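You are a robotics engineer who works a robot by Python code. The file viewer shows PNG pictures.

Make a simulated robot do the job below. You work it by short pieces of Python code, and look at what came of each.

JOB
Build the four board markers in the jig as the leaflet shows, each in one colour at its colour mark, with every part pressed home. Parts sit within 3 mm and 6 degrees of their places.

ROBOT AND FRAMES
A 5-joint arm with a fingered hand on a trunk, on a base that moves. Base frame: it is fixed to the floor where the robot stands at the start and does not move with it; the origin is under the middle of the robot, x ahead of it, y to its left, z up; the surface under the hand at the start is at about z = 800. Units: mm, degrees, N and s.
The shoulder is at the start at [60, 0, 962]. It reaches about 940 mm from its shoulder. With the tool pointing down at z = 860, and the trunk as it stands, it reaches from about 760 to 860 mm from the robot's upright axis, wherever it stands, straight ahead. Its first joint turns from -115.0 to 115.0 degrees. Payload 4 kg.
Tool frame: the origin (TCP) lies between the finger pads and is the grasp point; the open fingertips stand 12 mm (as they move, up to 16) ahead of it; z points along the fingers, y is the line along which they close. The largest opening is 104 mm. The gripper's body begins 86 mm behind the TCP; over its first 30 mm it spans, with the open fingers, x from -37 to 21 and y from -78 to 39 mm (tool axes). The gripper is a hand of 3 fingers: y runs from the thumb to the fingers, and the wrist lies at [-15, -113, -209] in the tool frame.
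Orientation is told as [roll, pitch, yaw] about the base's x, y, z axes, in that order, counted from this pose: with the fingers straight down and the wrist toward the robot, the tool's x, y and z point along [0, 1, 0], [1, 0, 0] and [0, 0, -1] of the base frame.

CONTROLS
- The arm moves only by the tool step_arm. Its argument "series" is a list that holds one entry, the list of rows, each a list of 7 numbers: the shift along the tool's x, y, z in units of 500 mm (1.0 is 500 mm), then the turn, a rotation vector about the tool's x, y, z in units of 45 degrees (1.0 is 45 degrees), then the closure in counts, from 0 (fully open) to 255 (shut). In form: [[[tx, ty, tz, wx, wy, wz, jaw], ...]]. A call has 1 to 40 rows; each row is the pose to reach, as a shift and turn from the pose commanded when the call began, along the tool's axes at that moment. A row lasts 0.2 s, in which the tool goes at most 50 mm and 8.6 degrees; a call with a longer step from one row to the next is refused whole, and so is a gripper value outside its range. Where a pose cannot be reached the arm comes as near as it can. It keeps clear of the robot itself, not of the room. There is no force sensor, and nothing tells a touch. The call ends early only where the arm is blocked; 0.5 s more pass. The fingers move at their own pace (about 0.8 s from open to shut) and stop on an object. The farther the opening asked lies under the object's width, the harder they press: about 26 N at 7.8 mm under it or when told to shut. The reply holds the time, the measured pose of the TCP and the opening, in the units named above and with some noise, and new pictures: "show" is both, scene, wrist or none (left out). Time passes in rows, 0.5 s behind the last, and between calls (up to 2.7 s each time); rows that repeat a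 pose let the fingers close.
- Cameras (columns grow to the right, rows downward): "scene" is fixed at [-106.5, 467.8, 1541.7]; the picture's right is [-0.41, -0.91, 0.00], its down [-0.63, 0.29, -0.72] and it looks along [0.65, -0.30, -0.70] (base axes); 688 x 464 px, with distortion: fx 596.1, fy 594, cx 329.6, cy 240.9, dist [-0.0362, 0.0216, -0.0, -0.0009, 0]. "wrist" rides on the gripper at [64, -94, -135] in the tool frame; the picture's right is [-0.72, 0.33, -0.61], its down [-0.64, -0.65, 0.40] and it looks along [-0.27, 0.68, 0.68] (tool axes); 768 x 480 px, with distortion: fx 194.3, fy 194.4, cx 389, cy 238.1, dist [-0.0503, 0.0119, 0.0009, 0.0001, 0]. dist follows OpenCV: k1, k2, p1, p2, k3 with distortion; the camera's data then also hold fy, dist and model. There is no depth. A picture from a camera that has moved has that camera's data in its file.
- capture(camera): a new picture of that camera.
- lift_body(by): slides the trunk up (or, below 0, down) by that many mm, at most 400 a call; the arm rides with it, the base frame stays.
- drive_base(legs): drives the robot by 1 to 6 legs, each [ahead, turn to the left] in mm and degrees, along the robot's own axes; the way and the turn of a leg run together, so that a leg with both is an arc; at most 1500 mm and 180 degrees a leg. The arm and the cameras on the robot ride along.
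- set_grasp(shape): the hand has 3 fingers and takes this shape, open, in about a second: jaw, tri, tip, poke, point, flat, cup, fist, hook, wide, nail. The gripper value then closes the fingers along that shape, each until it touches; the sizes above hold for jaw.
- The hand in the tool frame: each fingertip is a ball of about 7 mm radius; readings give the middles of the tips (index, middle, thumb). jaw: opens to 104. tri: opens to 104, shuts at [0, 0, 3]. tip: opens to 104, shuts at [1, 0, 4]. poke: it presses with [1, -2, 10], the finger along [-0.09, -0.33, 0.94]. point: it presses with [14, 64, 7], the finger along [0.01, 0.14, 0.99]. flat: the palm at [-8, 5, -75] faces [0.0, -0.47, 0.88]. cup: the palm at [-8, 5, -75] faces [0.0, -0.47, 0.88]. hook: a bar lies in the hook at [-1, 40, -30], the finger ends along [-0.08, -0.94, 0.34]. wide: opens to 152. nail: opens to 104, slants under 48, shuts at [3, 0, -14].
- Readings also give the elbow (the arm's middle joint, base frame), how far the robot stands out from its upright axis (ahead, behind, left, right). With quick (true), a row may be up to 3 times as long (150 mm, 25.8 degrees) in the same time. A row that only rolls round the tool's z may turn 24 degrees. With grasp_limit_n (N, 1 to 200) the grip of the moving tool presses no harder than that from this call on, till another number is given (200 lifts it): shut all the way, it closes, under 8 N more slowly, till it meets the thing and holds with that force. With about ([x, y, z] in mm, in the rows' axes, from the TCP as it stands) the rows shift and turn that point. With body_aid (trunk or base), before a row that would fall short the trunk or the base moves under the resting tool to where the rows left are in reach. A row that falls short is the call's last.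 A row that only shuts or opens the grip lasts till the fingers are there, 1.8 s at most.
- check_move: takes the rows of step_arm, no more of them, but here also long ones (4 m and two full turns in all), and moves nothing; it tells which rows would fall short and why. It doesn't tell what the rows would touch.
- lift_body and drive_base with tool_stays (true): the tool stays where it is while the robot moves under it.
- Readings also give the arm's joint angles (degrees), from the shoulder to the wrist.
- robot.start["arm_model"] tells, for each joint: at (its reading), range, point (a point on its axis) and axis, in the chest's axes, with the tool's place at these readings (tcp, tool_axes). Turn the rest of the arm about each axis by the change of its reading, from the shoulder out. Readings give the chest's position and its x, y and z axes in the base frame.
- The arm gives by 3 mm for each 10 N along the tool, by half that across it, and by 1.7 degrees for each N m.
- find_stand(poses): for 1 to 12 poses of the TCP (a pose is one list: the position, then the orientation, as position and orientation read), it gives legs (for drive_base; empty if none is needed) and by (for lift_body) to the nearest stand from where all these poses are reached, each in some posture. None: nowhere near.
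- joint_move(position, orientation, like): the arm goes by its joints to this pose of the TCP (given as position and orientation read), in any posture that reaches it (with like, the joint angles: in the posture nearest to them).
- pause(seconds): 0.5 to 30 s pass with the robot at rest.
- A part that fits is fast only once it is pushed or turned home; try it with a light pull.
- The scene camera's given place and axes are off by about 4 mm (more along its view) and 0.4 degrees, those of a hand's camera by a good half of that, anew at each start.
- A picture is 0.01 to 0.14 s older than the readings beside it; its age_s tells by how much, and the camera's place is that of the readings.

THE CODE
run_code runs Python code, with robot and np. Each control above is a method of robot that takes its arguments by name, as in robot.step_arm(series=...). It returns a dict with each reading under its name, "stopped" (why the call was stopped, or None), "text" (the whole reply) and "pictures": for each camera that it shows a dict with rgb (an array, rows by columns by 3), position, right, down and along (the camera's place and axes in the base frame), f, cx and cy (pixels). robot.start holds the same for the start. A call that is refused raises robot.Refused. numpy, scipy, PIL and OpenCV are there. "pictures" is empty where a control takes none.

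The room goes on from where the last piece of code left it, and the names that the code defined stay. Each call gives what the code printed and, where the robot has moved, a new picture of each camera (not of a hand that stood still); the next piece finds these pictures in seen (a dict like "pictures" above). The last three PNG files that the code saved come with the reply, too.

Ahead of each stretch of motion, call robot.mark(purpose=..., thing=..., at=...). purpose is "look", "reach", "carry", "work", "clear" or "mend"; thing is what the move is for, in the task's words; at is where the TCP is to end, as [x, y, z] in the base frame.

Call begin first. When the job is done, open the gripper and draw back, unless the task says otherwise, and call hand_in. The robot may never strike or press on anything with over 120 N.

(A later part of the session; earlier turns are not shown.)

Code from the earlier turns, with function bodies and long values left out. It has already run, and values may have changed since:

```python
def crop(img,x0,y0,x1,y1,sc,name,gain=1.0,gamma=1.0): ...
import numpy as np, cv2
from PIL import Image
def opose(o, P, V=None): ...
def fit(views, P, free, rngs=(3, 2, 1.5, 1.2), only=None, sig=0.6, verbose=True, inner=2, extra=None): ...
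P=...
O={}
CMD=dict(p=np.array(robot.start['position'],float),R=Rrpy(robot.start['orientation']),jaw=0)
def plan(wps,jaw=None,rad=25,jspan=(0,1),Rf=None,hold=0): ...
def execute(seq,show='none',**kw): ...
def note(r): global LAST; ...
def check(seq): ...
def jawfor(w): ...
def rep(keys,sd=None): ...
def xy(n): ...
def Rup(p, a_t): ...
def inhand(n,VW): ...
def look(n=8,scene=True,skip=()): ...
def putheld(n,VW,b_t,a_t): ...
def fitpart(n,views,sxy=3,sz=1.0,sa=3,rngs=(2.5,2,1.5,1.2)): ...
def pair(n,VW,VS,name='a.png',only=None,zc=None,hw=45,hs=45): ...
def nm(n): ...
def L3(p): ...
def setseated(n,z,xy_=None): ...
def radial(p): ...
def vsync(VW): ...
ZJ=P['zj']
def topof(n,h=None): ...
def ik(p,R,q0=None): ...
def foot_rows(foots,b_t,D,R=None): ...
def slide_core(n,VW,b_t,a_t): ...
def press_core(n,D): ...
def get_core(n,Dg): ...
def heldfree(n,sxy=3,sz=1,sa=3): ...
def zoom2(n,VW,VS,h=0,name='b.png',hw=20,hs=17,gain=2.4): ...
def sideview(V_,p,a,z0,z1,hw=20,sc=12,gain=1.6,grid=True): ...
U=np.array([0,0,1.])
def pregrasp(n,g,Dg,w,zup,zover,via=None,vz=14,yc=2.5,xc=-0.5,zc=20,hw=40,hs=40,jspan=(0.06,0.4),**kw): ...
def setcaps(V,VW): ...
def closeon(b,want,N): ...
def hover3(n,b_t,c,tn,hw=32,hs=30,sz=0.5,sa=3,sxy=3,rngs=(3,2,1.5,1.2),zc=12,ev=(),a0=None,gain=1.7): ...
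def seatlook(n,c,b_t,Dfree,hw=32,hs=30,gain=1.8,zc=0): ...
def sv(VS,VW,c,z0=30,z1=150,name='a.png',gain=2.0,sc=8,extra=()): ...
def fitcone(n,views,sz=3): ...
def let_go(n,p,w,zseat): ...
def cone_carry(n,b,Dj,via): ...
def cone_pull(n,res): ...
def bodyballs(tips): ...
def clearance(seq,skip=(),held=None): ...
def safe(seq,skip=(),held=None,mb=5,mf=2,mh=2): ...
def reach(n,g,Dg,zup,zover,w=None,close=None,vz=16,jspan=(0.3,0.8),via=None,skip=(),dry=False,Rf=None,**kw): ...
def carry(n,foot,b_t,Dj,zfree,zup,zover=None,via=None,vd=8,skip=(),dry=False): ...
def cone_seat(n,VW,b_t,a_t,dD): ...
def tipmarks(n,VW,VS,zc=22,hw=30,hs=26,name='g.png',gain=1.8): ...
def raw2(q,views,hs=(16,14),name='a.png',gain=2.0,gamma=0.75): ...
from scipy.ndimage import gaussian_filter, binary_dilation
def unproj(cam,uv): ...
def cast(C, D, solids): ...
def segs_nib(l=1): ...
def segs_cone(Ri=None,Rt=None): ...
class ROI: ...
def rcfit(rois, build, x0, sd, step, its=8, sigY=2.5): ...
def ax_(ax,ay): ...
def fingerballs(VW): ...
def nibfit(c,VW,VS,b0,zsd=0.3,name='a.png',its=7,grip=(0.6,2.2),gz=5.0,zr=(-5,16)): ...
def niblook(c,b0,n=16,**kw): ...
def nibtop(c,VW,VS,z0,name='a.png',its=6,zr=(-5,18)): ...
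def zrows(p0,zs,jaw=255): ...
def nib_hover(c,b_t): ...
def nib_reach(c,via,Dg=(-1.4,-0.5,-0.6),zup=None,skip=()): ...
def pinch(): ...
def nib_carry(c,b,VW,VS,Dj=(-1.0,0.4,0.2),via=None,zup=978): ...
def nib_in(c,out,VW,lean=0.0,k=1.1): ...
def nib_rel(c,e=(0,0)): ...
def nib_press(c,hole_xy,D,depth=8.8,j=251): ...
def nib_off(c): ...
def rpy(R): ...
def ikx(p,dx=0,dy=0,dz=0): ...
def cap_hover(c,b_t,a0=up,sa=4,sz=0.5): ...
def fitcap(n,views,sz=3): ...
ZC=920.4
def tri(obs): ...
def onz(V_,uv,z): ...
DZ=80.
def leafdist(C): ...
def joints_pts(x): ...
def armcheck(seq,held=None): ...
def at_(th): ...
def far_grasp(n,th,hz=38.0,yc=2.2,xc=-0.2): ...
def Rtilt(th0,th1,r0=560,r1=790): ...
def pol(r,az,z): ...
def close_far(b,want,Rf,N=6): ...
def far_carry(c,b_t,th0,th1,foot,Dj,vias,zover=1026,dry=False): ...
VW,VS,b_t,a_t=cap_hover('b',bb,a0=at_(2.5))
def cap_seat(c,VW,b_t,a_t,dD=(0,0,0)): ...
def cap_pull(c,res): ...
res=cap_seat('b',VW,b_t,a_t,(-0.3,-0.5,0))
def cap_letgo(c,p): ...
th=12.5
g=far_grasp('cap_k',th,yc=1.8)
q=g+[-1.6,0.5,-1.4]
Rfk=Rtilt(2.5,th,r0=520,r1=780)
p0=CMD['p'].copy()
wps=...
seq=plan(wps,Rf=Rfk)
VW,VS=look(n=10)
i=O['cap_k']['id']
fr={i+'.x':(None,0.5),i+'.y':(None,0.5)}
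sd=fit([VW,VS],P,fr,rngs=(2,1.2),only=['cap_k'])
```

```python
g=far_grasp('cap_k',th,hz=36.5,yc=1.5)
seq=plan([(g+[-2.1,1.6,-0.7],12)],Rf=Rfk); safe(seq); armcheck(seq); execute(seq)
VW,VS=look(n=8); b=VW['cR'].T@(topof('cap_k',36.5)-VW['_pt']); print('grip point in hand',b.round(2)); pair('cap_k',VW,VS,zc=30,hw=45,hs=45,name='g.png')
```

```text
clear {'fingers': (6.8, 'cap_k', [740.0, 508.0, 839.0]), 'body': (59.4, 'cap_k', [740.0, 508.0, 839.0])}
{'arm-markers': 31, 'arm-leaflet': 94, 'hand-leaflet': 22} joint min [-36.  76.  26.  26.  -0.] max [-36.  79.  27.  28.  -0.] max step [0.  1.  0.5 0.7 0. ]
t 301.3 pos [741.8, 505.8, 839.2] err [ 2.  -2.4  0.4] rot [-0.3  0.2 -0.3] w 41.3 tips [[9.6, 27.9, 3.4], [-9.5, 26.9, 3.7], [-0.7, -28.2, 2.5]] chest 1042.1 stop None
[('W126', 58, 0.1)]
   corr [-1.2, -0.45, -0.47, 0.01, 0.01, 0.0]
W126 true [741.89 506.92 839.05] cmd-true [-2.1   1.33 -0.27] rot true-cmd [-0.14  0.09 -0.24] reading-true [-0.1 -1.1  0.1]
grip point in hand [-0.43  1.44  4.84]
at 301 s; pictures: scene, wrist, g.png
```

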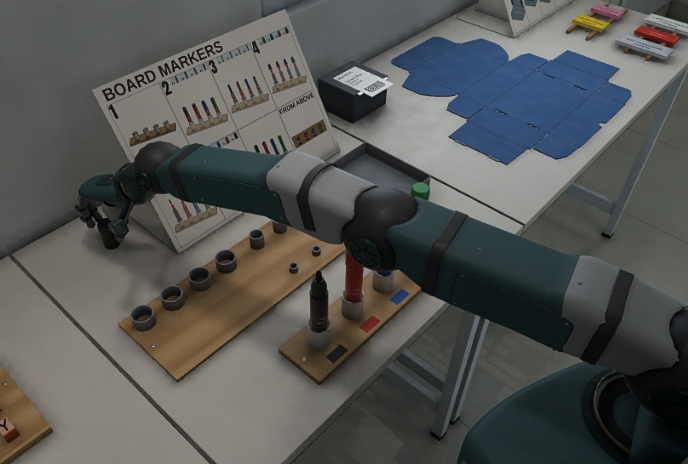

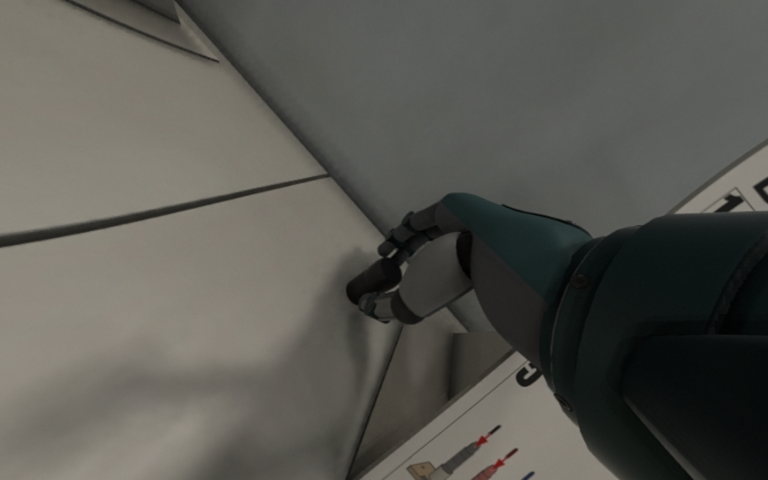

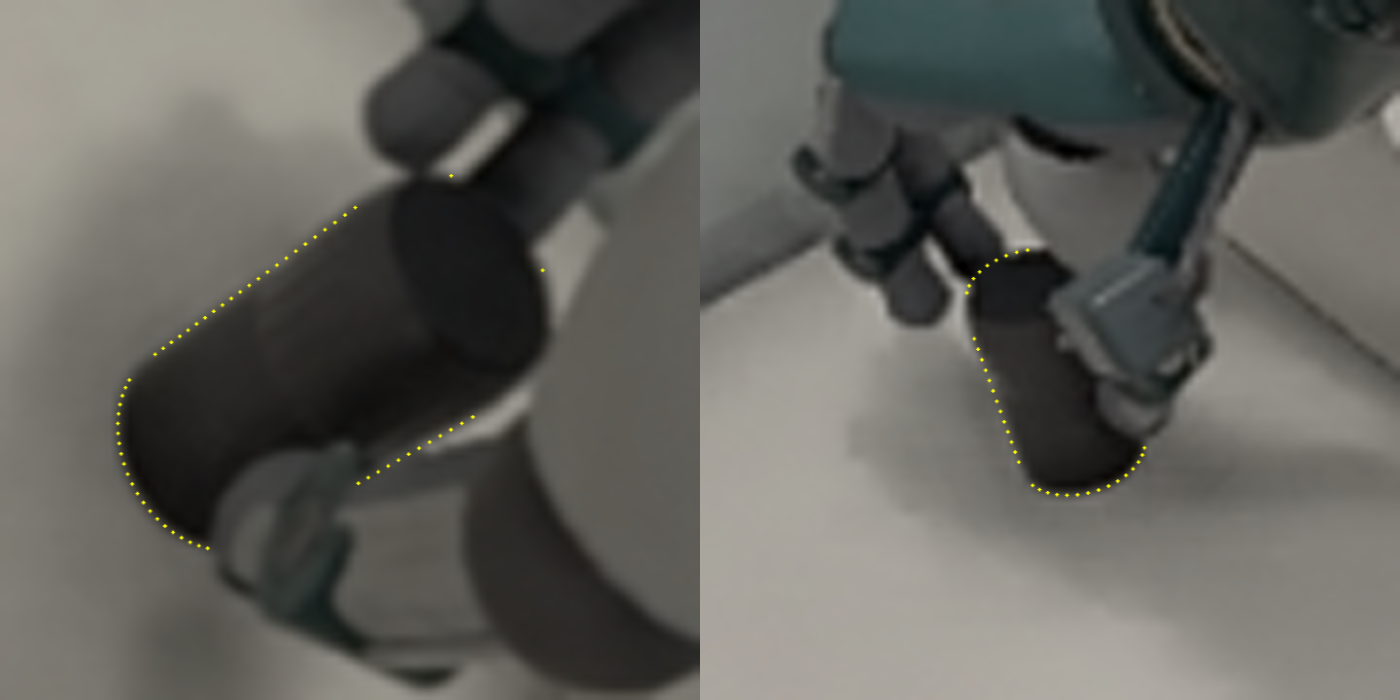

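```python
close_far(b,b,Rfk); VW,VS=look(n=10,skip=['cap_k'])
n='cap_k'; p_,a_=opose(O[n],P); b0=VW['cR'].T@(p_-VW['_pt'])
O[n].update(id='H'+n,z0=['H'+n+'.z'],held=True,grp='held'); putheld(n,VW,b0,VW['cR'].T@U)
for V_ in(VW,VS): V_['objs']=[o for o in V_['objs'] if o['name']!=n]+[dict(O[n])]
fitpart(n,[VW,VS],sz=1,sa=5,sxy=3,rngs=(3,2,1.5,1.2)); b_t,a_t=inhand(n,VW); print(b0.round(2),'in hand',b_t.round(2),np.degrees(a_t[:2]).round(2))
zoom2(n,VW,VS,h=25,name='a.png',hw=40,hs=32,gain=2.0)
```

```text
t 302.6 pos [741.9, 505.8, 839.2] err [ 2.1 -2.4  0.4] rot [-0.3  0.2 -0.3] w 25.0 tips [[8.3, 19.7, 4.7], [-9.3, 19.5, 4.5], [0.5, -19.2, 3.0]] chest 1042.1 stop None
[('W127', 0, 0)]
   corr [0.0, 0.0, 0.0, 0.0, 0.0, 0.0]
W127 true [743.15 507.34 839.48] cmd-true [-3.37  0.91 -0.69] rot true-cmd [-0.16  0.1  -0.24] reading-true [-1.3 -1.5 -0.3]
[('W127', 60, 0.13), ('S127', 37, 0.5)]
Hcap_k.x=747.38(0.57) Hcap_k.y=510.04(0.23) Hcap_k.z=798.66(0.78) Hcap_k.ax=-0.52(1.34) Hcap_k.ay=-0.79(0.55)
[-0.03 -7.8  40.62] in hand [-0.28 -3.94 40.93] [-0.34 11.54]
at 303 s; pictures: scene, wrist, a.png
```

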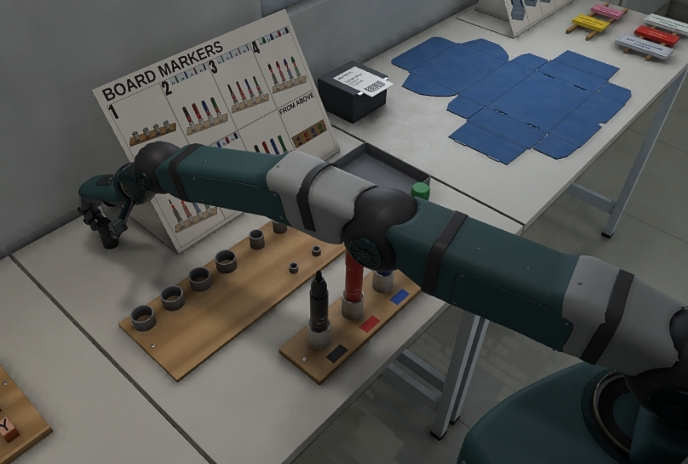

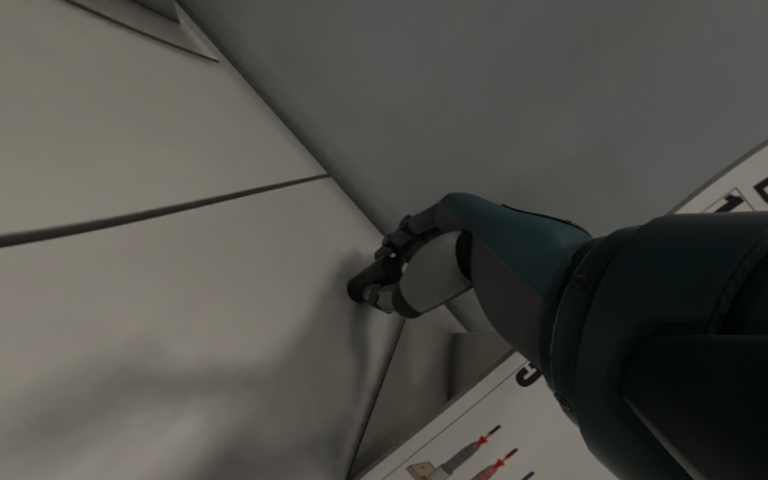

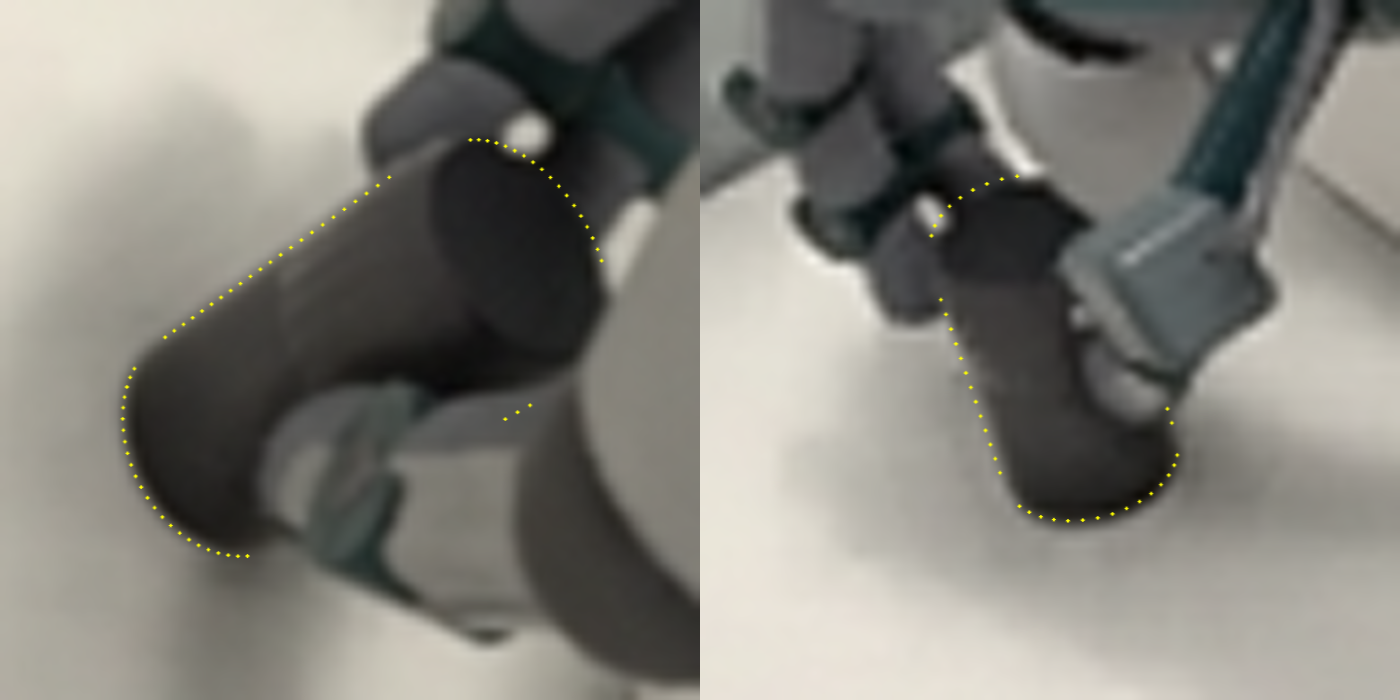

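```python
t=topof('cone_k'); t[:2]=(t[:2]+xy('cup_k'))/2; bb=np.array([-0.3,-1.7,41.3])
far_carry('k',bb,8.0,th,t+[0,0,10],np.array([-0.8,0.0,-0.8]),[pol(700,38,945),pol(520,37.6,1024)],zover=1024)
VW,VS,b_t,a_t=cap_hover('k',bb,a0=at_(8),sa=5,sz=0.8)
```

```text
clear {'fingers': (37.0, 'cone_k', [391.0, 255.0, 998.0]), 'body': (110.2, 'cap_r', [391.0, 255.0, 998.0]), 'held': (8.2, 'cone_k', [391.0, 255.0, 998.0])}
{'arm-markers': 38, 'arm-leaflet': 99, 'hand-leaflet': 23} joint min [-37. -12.  26.   6.  -0.] max [-36.  78. 139.  26.  -0.] max step [ 0.3 10.  16.2  6.1  0. ]
every row is in reach
fingertips at the last pose, as now bent (base frame): [[403.0, 273.0, 997.0], [414.0, 259.0, 997.0], [378.0, 244.0, 993.0]]
t 306.3 pos [391.6, 254.4, 998.8] err [ 0.3 -1.1  0.7] rot [-0.2 -0.  -0. ] w 22.5 tips [[8.9, 17.8, 4.3], [-9.5, 17.9, 3.7], [0.5, -19.2, 3.0]] chest 1042.1 stop None
[('W128', 959, 0.19)]
   corr [-1.68, 0.02, -0.44, 0.09, -0.08, 0.01]
W128 true [391.98 254.15 998.72] cmd-true [-0.7   1.31 -0.63] rot true-cmd [-0.24 -0.09  0.01] reading-true [-0.4  0.2  0.1]
[('W128', 61, 0.15), ('S128', 61, 0.17)]
Hcap_k.x=394.66(0.31) Hcap_k.y=255.24(0.16) Hcap_k.z=958.09(0.33) Hcap_k.ax=0.98(0.66) Hcap_k.ay=1.36(0.40)
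in hand [-0.68 -2.87 40.63] [0.53 9.55] foot-cone top [-0.85 -2.3  10.33]
at 306 s; pictures: scene, wrist, a.png
```

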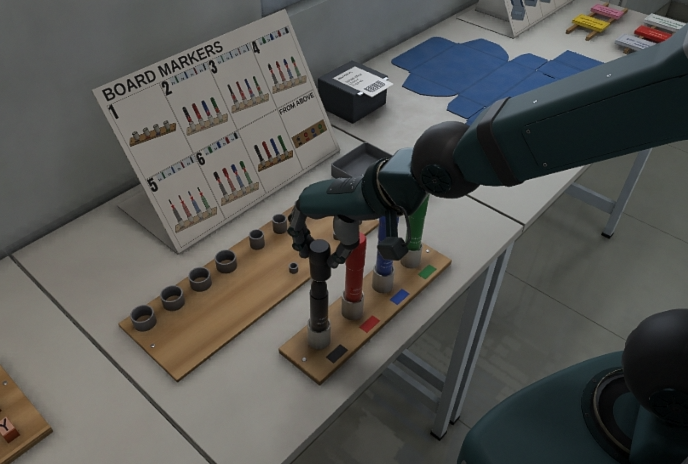

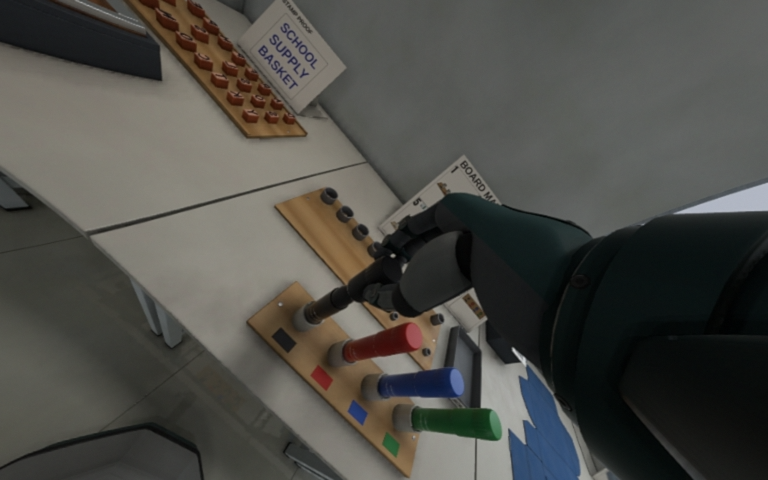

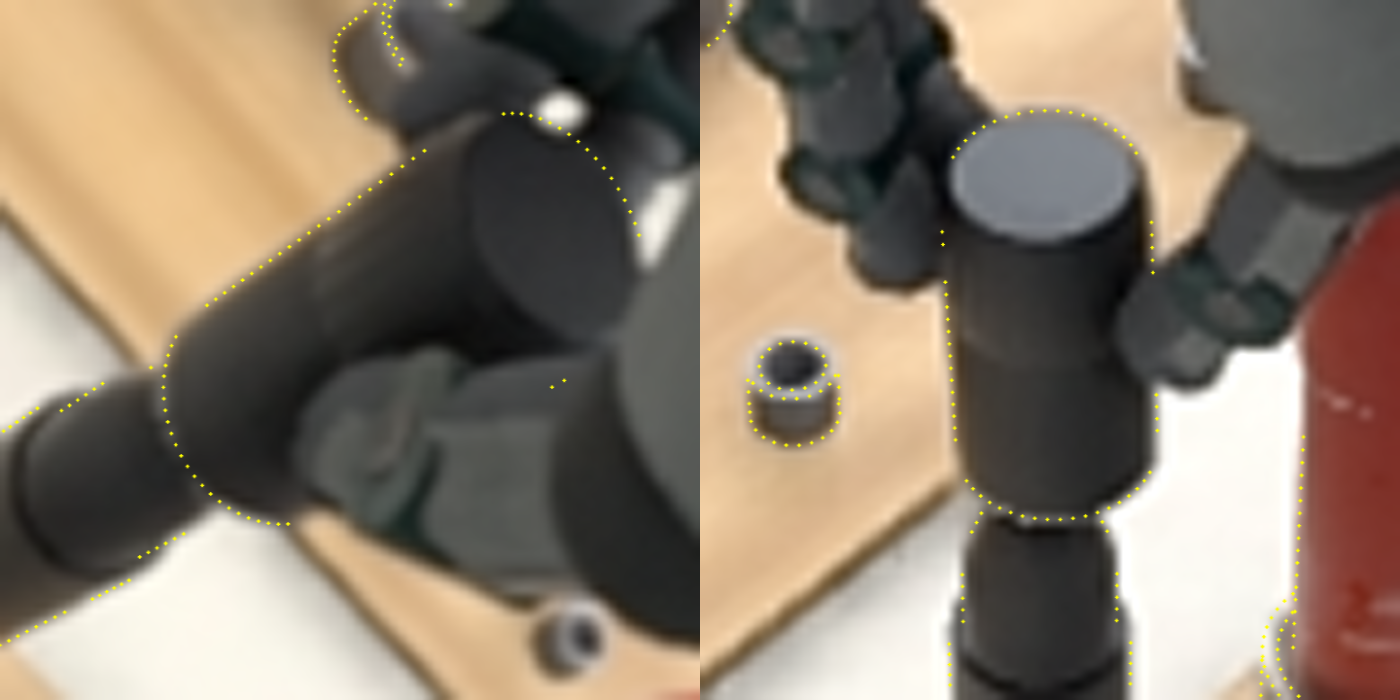

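```python
s_=foot_rows([np.r_[xy('cup_k'),909]],b_t,VW['D']); xq=ik(s_[0][0]-[0,0,DZ],s_[0][1]); print(xq.round(1),clearance(s_,['cap_k','cone_k','nib_k','bar_k'])); assert xq[2]<146
res=cap_seat('k',VW,b_t,a_t,(0.1,-0.6,0))
if res is not None and P['Hcap_k.z']<ZC+1.2: V,S=cap_pull('k',res)
```

```text
[-35.8  -3.3 142.3  -4.   -0. ] {'fingers': (53.9, 'cap_r', [392.0, 256.0, 982.0]), 'body': (69.9, 'cap_r', [392.0, 258.0, 949.0])}
t 307.8 pos [392.7, 256.2, 966.4] err [ 0.8 -0.4  1.4] rot [ 0.2 -0.1 -0.2] w 22.5 tips [[8.9, 17.8, 4.3], [-9.5, 17.9, 3.7], [0.5, -19.2, 3.0]] chest 1042.1 stop None
[('W129', 1035, 0.2)]
   corr [-1.83, -0.95, -0.91, 0.07, -0.01, -0.06]
W129 true [391.75 255.77 965.5 ] cmd-true [ 0.12  0.86 -0.48] rot true-cmd [ 0.11 -0.27 -0.15] reading-true [1.  0.4 0.9]
deflection [-0.72 -0.15 -0.15] foot by hand [394.94 257.57 924.85]
t 309.0 pos [392.4, 256.4, 958.4] err [0.5 0.2 8.5] rot [ 0.5 -0.6 -0.2] w 20.5 tips [[9.4, 16.2, 3.6], [-8.5, 16.3, 3.0], [0.2, -16.9, 3.1]] chest 1040.7 stop None
[('W130', 1039, 0.21)]
   corr [-0.5, -1.68, -0.93, 0.12, -0.06, 0.09]
W130 true [392.4  255.62 958.31] cmd-true [-0.47  0.6  -8.45] rot true-cmd [ 0.58 -0.69 -0.12] reading-true [0.  0.8 0.1]
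deflection [0.59 0.26 7.97] foot by hand [395.59 257.42 917.67]
[('W130', 76, 0.13), ('S130', 74, 0.1)]
Jbar_k.x=395.66(0.35) Jbar_k.y=257.47(0.24) Jbar_k.ax=0.15(0.25) Jbar_k.ay=0.28(0.18) Jbar_k.z=810.15(0.10) Hcap_k.x=396.09(0.39) Hcap_k.y=258.02(0.20) Hcap_k.z=919.79(0.43) Hcap_k.ax=-0.13(0.60) Hcap_k.ay=0.41(0.43)
foot above barrel foot 109.65 top [395.97 258.39 971.2 ]
t 309.9 pos [393.6, 256.1, 964.6] err [ 0.7 -0.8  0.4] rot [ 0.1 -0.1 -0.2] w 19.9 tips [[9.4, 16.2, 3.6], [-8.9, 17.7, 3.5], [0.2, -17.7, 3.8]] chest 1041.3 stop None
[('W131', 1015, 0.22)]
   corr [-1.4, -0.85, -0.86, -0.04, 0.02, -0.04]
W131 true [392.7  255.85 963.75] cmd-true [0.18 1.09 0.41] rot true-cmd [ 0.05 -0.19 -0.17] reading-true [0.9 0.2 0.8]
deflection [-0.06 -0.23 -0.89] foot by hand [395.89 257.65 923.11]
[('W131', 75, 0.13), ('S131', 76, 0.09)]
Jbar_k.x=395.68(0.35) Jbar_k.y=257.40(0.24) Jbar_k.ax=0.18(0.24) Jbar_k.ay=0.10(0.17) Jbar_k.z=810.15(0.10) Hcap_k.x=396.11(0.38) Hcap_k.y=257.61(0.19) Hcap_k.z=923.10(0.37) Hcap_k.ax=0.00(0.59) Hcap_k.ay=0.34(0.39)
foot above barrel foot 112.95 top [396.12 257.91 974.5 ]
at 310 s; pictures: scene, wrist, b.png
```

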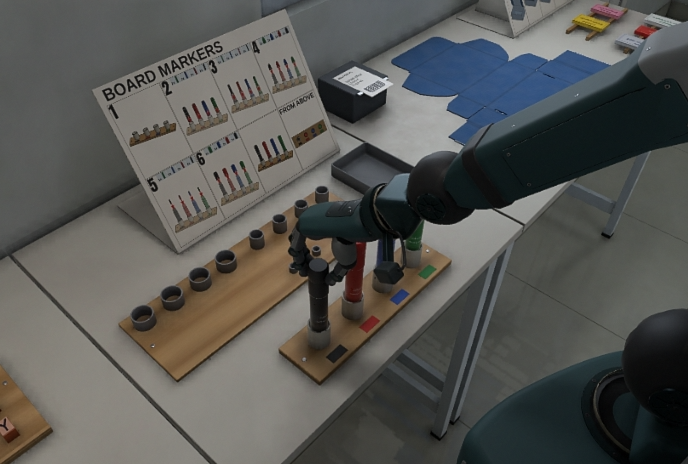

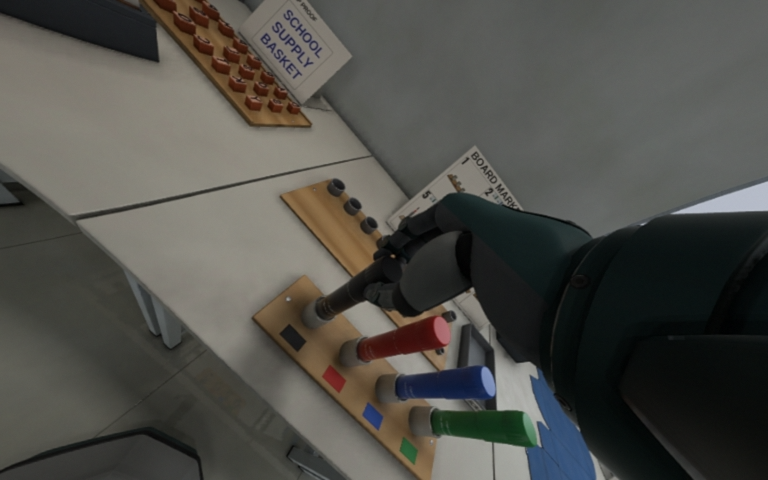

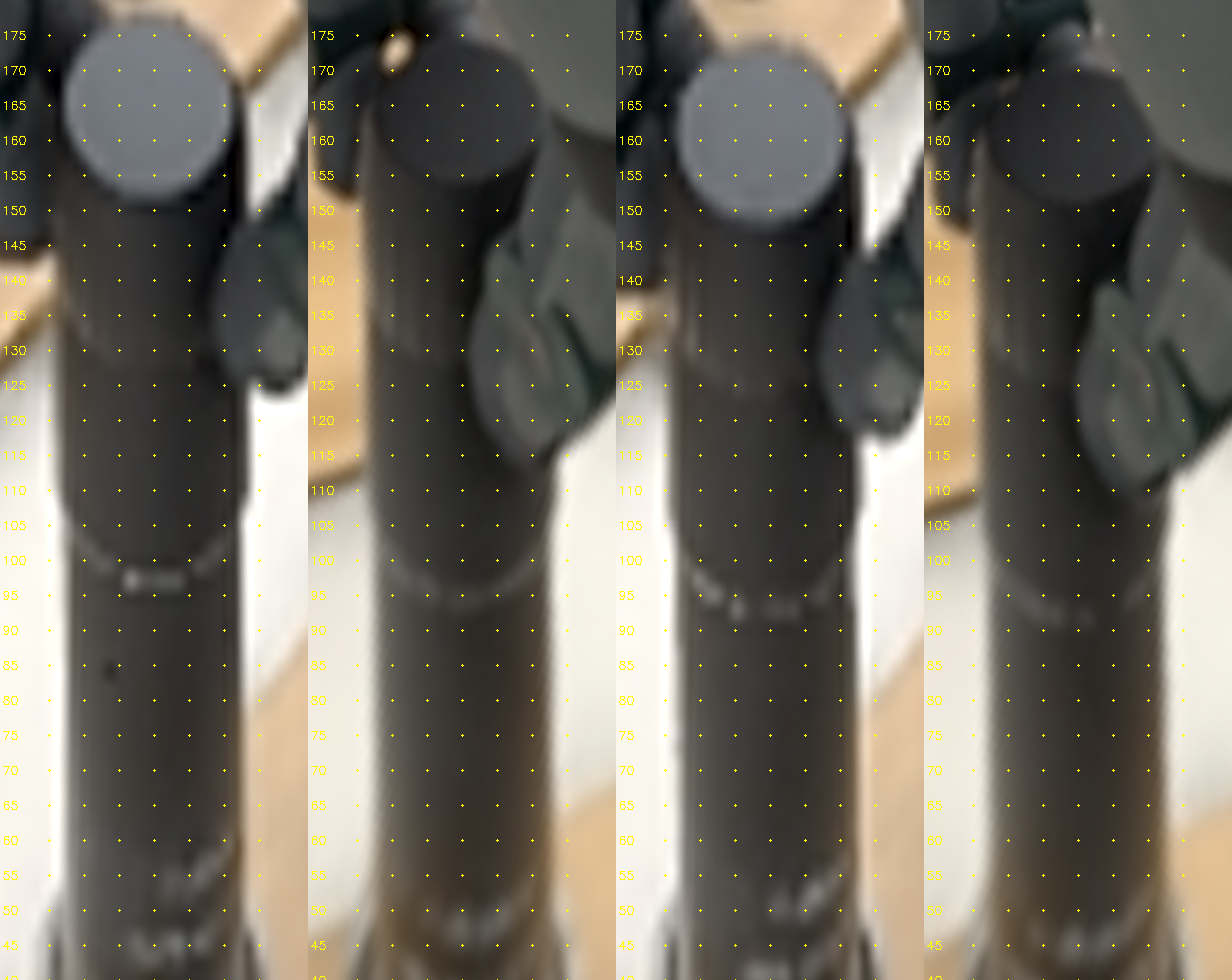

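```python
cap_letgo('k',CMD['p']+[-0.4,0,-3.2])
p0=CMD['p'].copy(); e=pol(450,36,1110)
seq=plan([(np.r_[p0[:2],1015],28,20),(e,40)],jaw=0,jspan=(0.3,0.9),Rf=lambda p:Rup(p,at_(8)))
safe(seq); armcheck(seq); txt=check(seq); assert txt.startswith('every row')
robot.mark(purpose='clear',thing='board markers',at=L3(e)); execute(seq,grasp_limit_n=200)
VW,VS=look(n=12)
for c in 'krbg':
    fitcap('cap_'+c,[VW,VS],sz=2)
    print(c,'barrel foot off cup',(xy('bar_'+c)-xy('cup_'+c)).round(2),'cap top off cup axis',(topof('cap_'+c)[:2]-xy('cup_'+c)).round(2),'top z %.1f'%topof('cap_'+c)[2])
ims=[sideview(V_,np.r_[xy('cup_'+c),ZJ],U,-20,180,hw=22,sc=4,gain=1.7) for V_ in(VS,VW) for c in 'krbg']
Image.fromarray(np.hstack(ims)).save('a.png')
crop(VS['cam']['rgb'],60,0,480,400,3,'b.png',gain=1.5)
```

```text
t 311.7 pos [394.5, 257.2, 963.9] err [ 2.   0.3 -0.1] rot [ 0.2 -0.1 -0.1] w 39.1 tips [[8.9, 27.9, 3.8], [-9.0, 27.5, 3.6], [0.8, -27.9, 2.2]] chest 1041.5 stop None
clear {'fingers': (7.0, 'cap_k', [392.0, 257.0, 964.0]), 'body': (62.0, 'cap_k', [392.0, 257.0, 964.0])}
{'arm-markers': 176, 'arm-leaflet': 517, 'hand-leaflet': 329} joint min [-36. -13. 122.   1.  -0.] max [-34.  -7. 141.  26.   0.] max step [0.5 2.6 4.9 5.8 0. ]
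t 313.6 pos [425.6, 263.4, 1110.0] err [ 1.5 -1.1  0. ] rot [ 0.  -0.2 -0.1] w 95.2 tips [[8.8, 59.0, 2.3], [-8.7, 60.5, 3.8], [-0.8, -59.3, 0.9]] chest 1041.5 stop None
[('W132', 999, 0.21)]
   corr [-0.33, -0.91, 1.55, 0.08, 0.03, -0.03]
W132 true [ 424.52  264.13 1110.87] cmd-true [-0.46  0.37 -0.87] rot true-cmd [-0.1  -0.24  0.01] reading-true [ 1.1 -0.7 -0.9]
[('W132', 77, 0.15), ('S132', 91, 0.09)]
Jbar_k.x=395.54(0.37) Jbar_k.y=257.43(0.28) Jbar_k.ax=-0.13(0.22) Jbar_k.ay=0.00(0.19) Jbar_k.z=810.15(0.10) Jcap_k.x=395.18(0.40) Jcap_k.y=257.49(0.19) Jcap_k.z=920.94(0.53) Jcap_k.ax=0.07(0.53) Jcap_k.ay=0.03(0.36)
foot above barrel foot 110.80 top [395.24 257.51 972.35]
k barrel foot off cup [-0.07 -0.2 ] cap top off cup axis [-0.37 -0.11] top z 972.3
[('W132', 62, 0.15), ('S132', 86, 0.13)]
Jbar_r.x=425.23(0.37) Jbar_r.y=188.31(0.29) Jbar_r.ax=-0.21(0.39) Jbar_r.ay=0.03(0.26) Jbar_r.z=810.15(0.10) Jcap_r.x=424.85(0.76) Jcap_r.y=188.44(0.43) Jcap_r.z=920.90(1.05) Jcap_r.ax=-0.25(0.67) Jcap_r.ay=0.05(0.49)
foot above barrel foot 110.75 top [424.63 188.49 972.3 ]
r barrel foot off cup [-0.06 -0.15] cap top off cup axis [-0.66  0.02] top z 972.3
[('W132', 82, 0.12), ('S132', 84, 0.14)]
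Jbar_b.x=455.10(0.35) Jbar_b.y=119.34(0.31) Jbar_b.ax=0.14(0.31) Jbar_b.ay=0.12(0.26) Jbar_b.z=810.15(0.10) Jcap_b.x=455.46(0.57) Jcap_b.y=119.62(0.45) Jcap_b.z=920.17(0.86) Jcap_b.ax=-0.05(0.58) Jcap_b.ay=0.02(0.50)
foot above barrel foot 110.03 top [455.42 119.63 971.58]
b barrel foot off cup [0.1  0.09] cap top off cup axis [0.42 0.38] top z 971.6
[('W132', 81, 0.1), ('S132', 80, 0.15)]
Jbar_g.x=484.61(0.34) Jbar_g.y=49.97(0.32) Jbar_g.ax=-0.16(0.29) Jbar_g.ay=0.11(0.28) Jbar_g.z=810.15(0.10) Jcap_g.x=484.35(0.50) Jcap_g.y=50.20(0.49) Jcap_g.z=920.82(0.71) Jcap_g.ax=-0.22(0.57) Jcap_g.ay=0.12(0.54)
foot above barrel foot 110.67 top [484.14  50.31 972.22]
g barrel foot off cup [-0.07 -0.06] cap top off cup axis [-0.54  0.27] top z 972.2
at 322 s; pictures: scene, wrist, a.png, b.png
```

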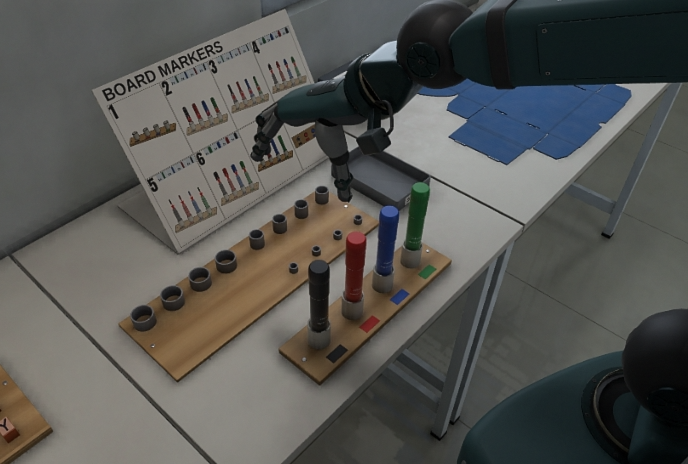

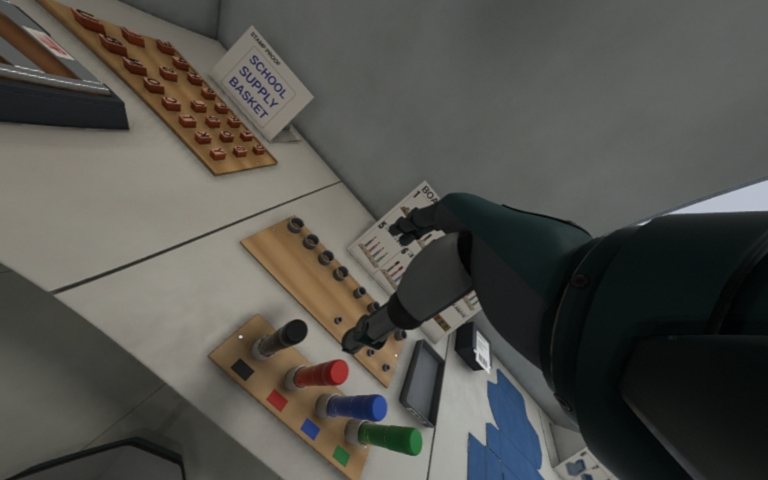

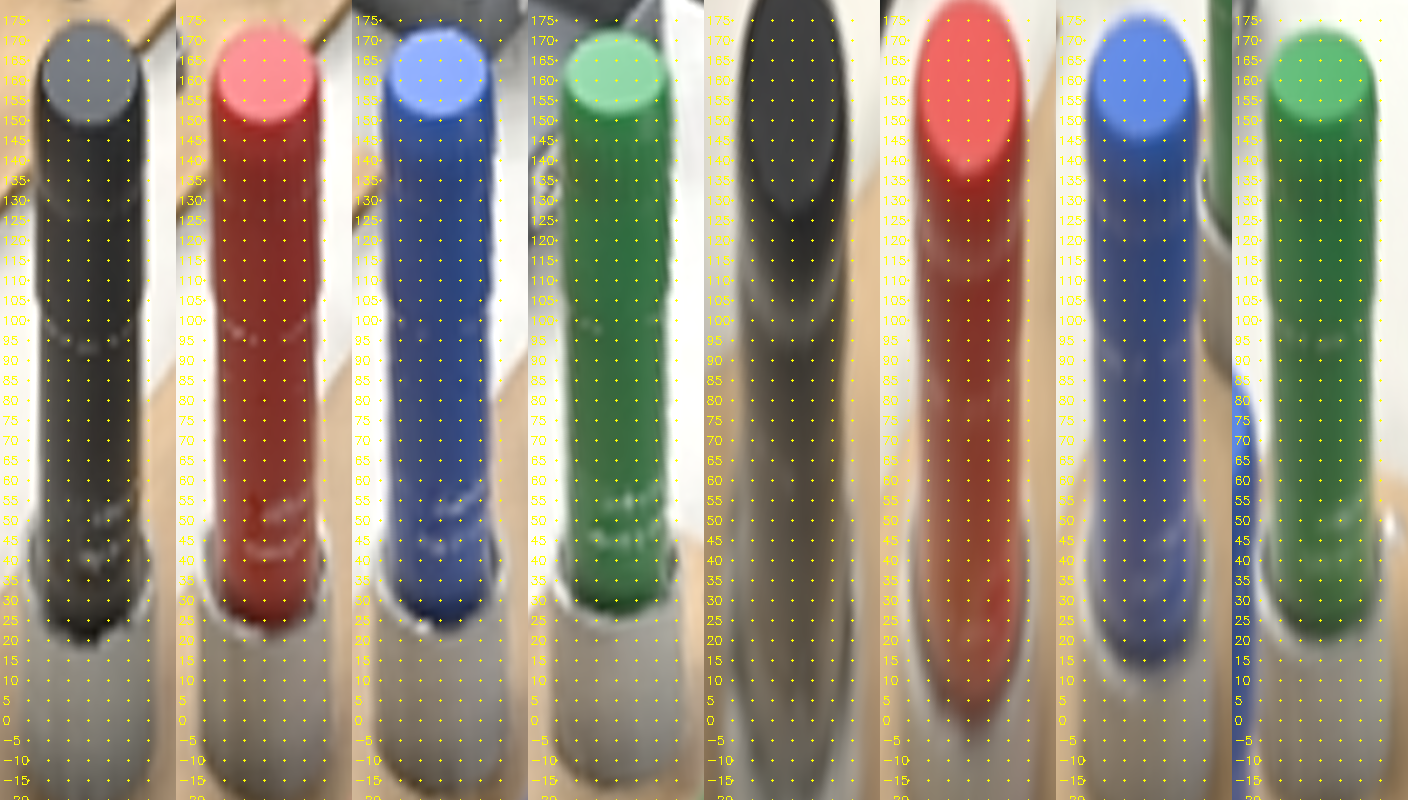

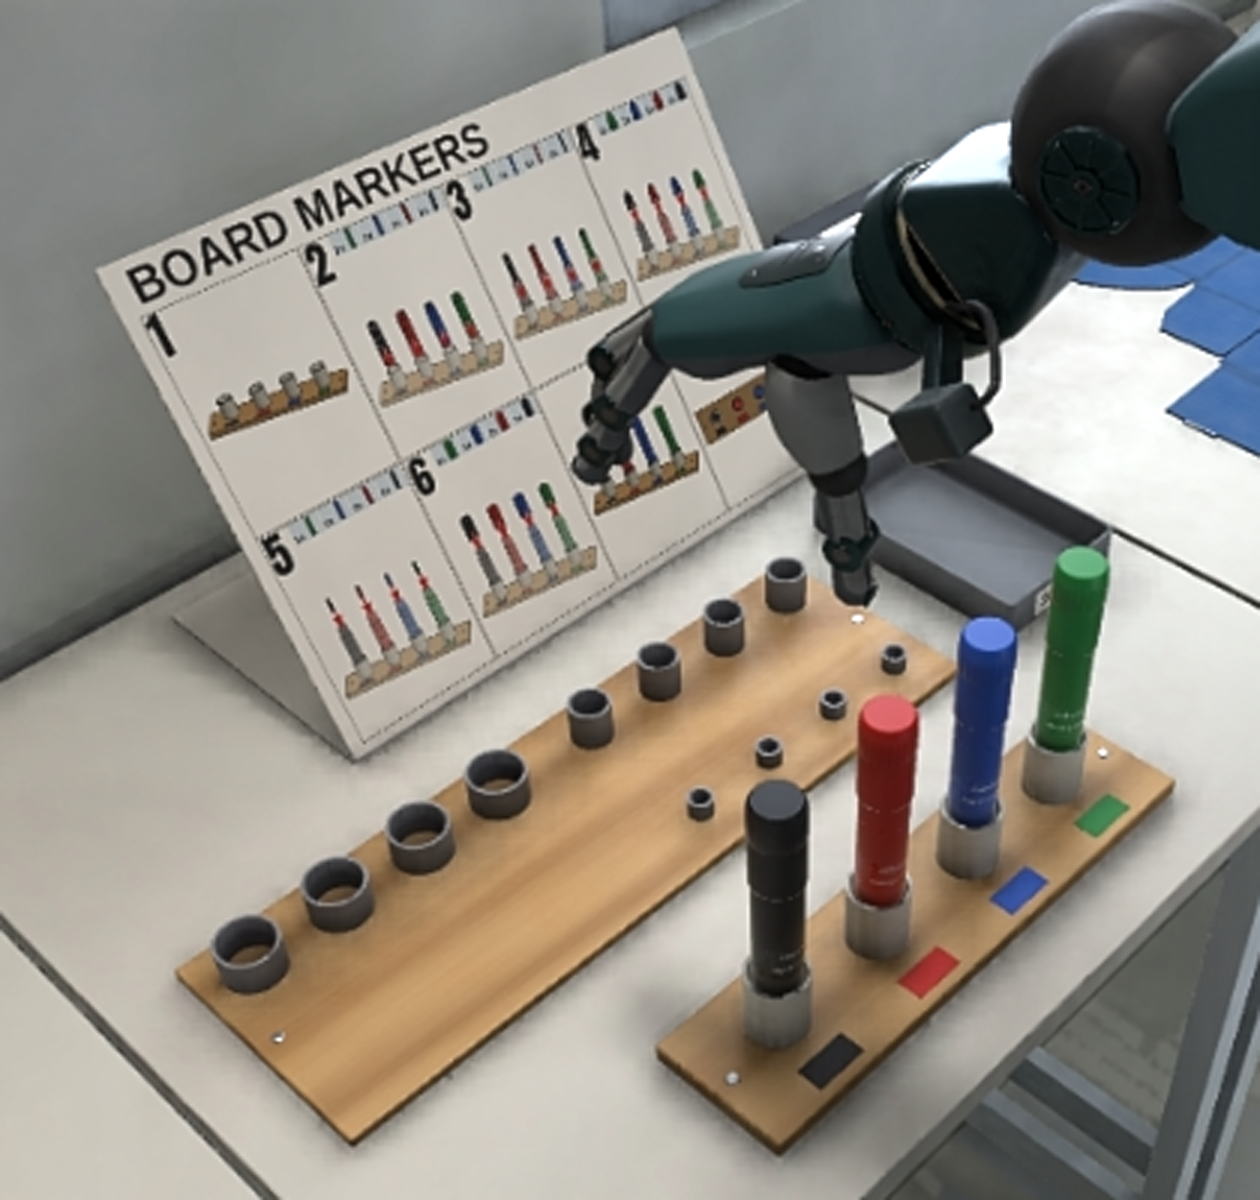

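```python
s0=np.asarray(robot.start['pictures']['scene']['rgb'],float); s1=np.asarray(VS['cam']['rgb'],float)
g_=np.median(s0.mean(2)/np.maximum(s1.mean(2),1)); d=gaussian_filter(np.abs(s0-s1*g_).max(2),0.8)
Image.fromarray(np.hstack([np.clip(s0*1.3,0,255).astype(np.uint8),np.repeat(np.clip(d*5,0,255).astype(np.uint8)[...,None],3,2)])).save('a.png')
```

```text
at 322 s; pictures: a.png
```

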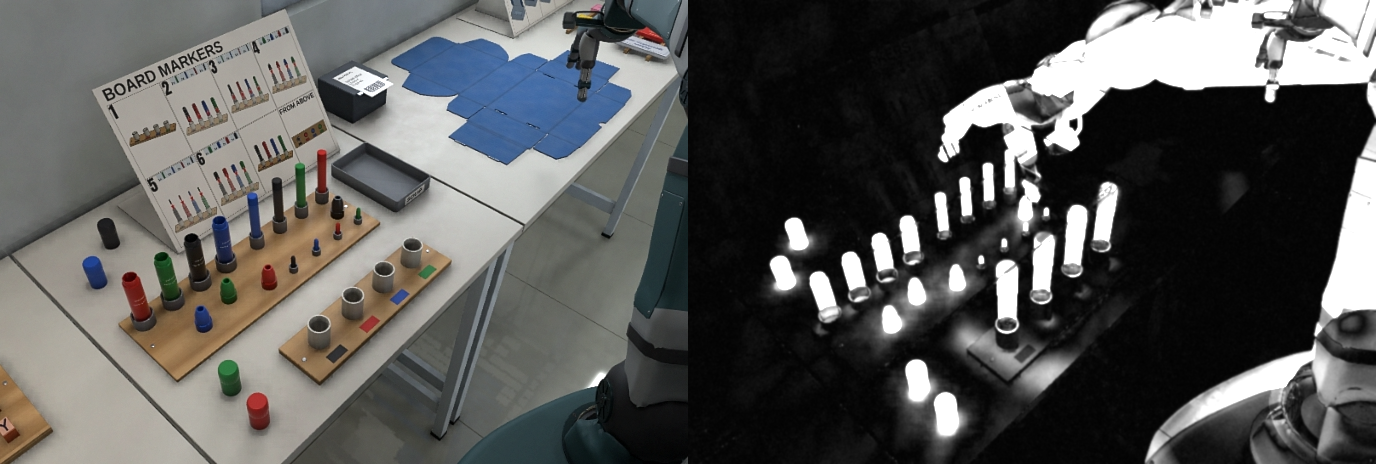

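Request:
hand_in()

```text
Handed in.
```

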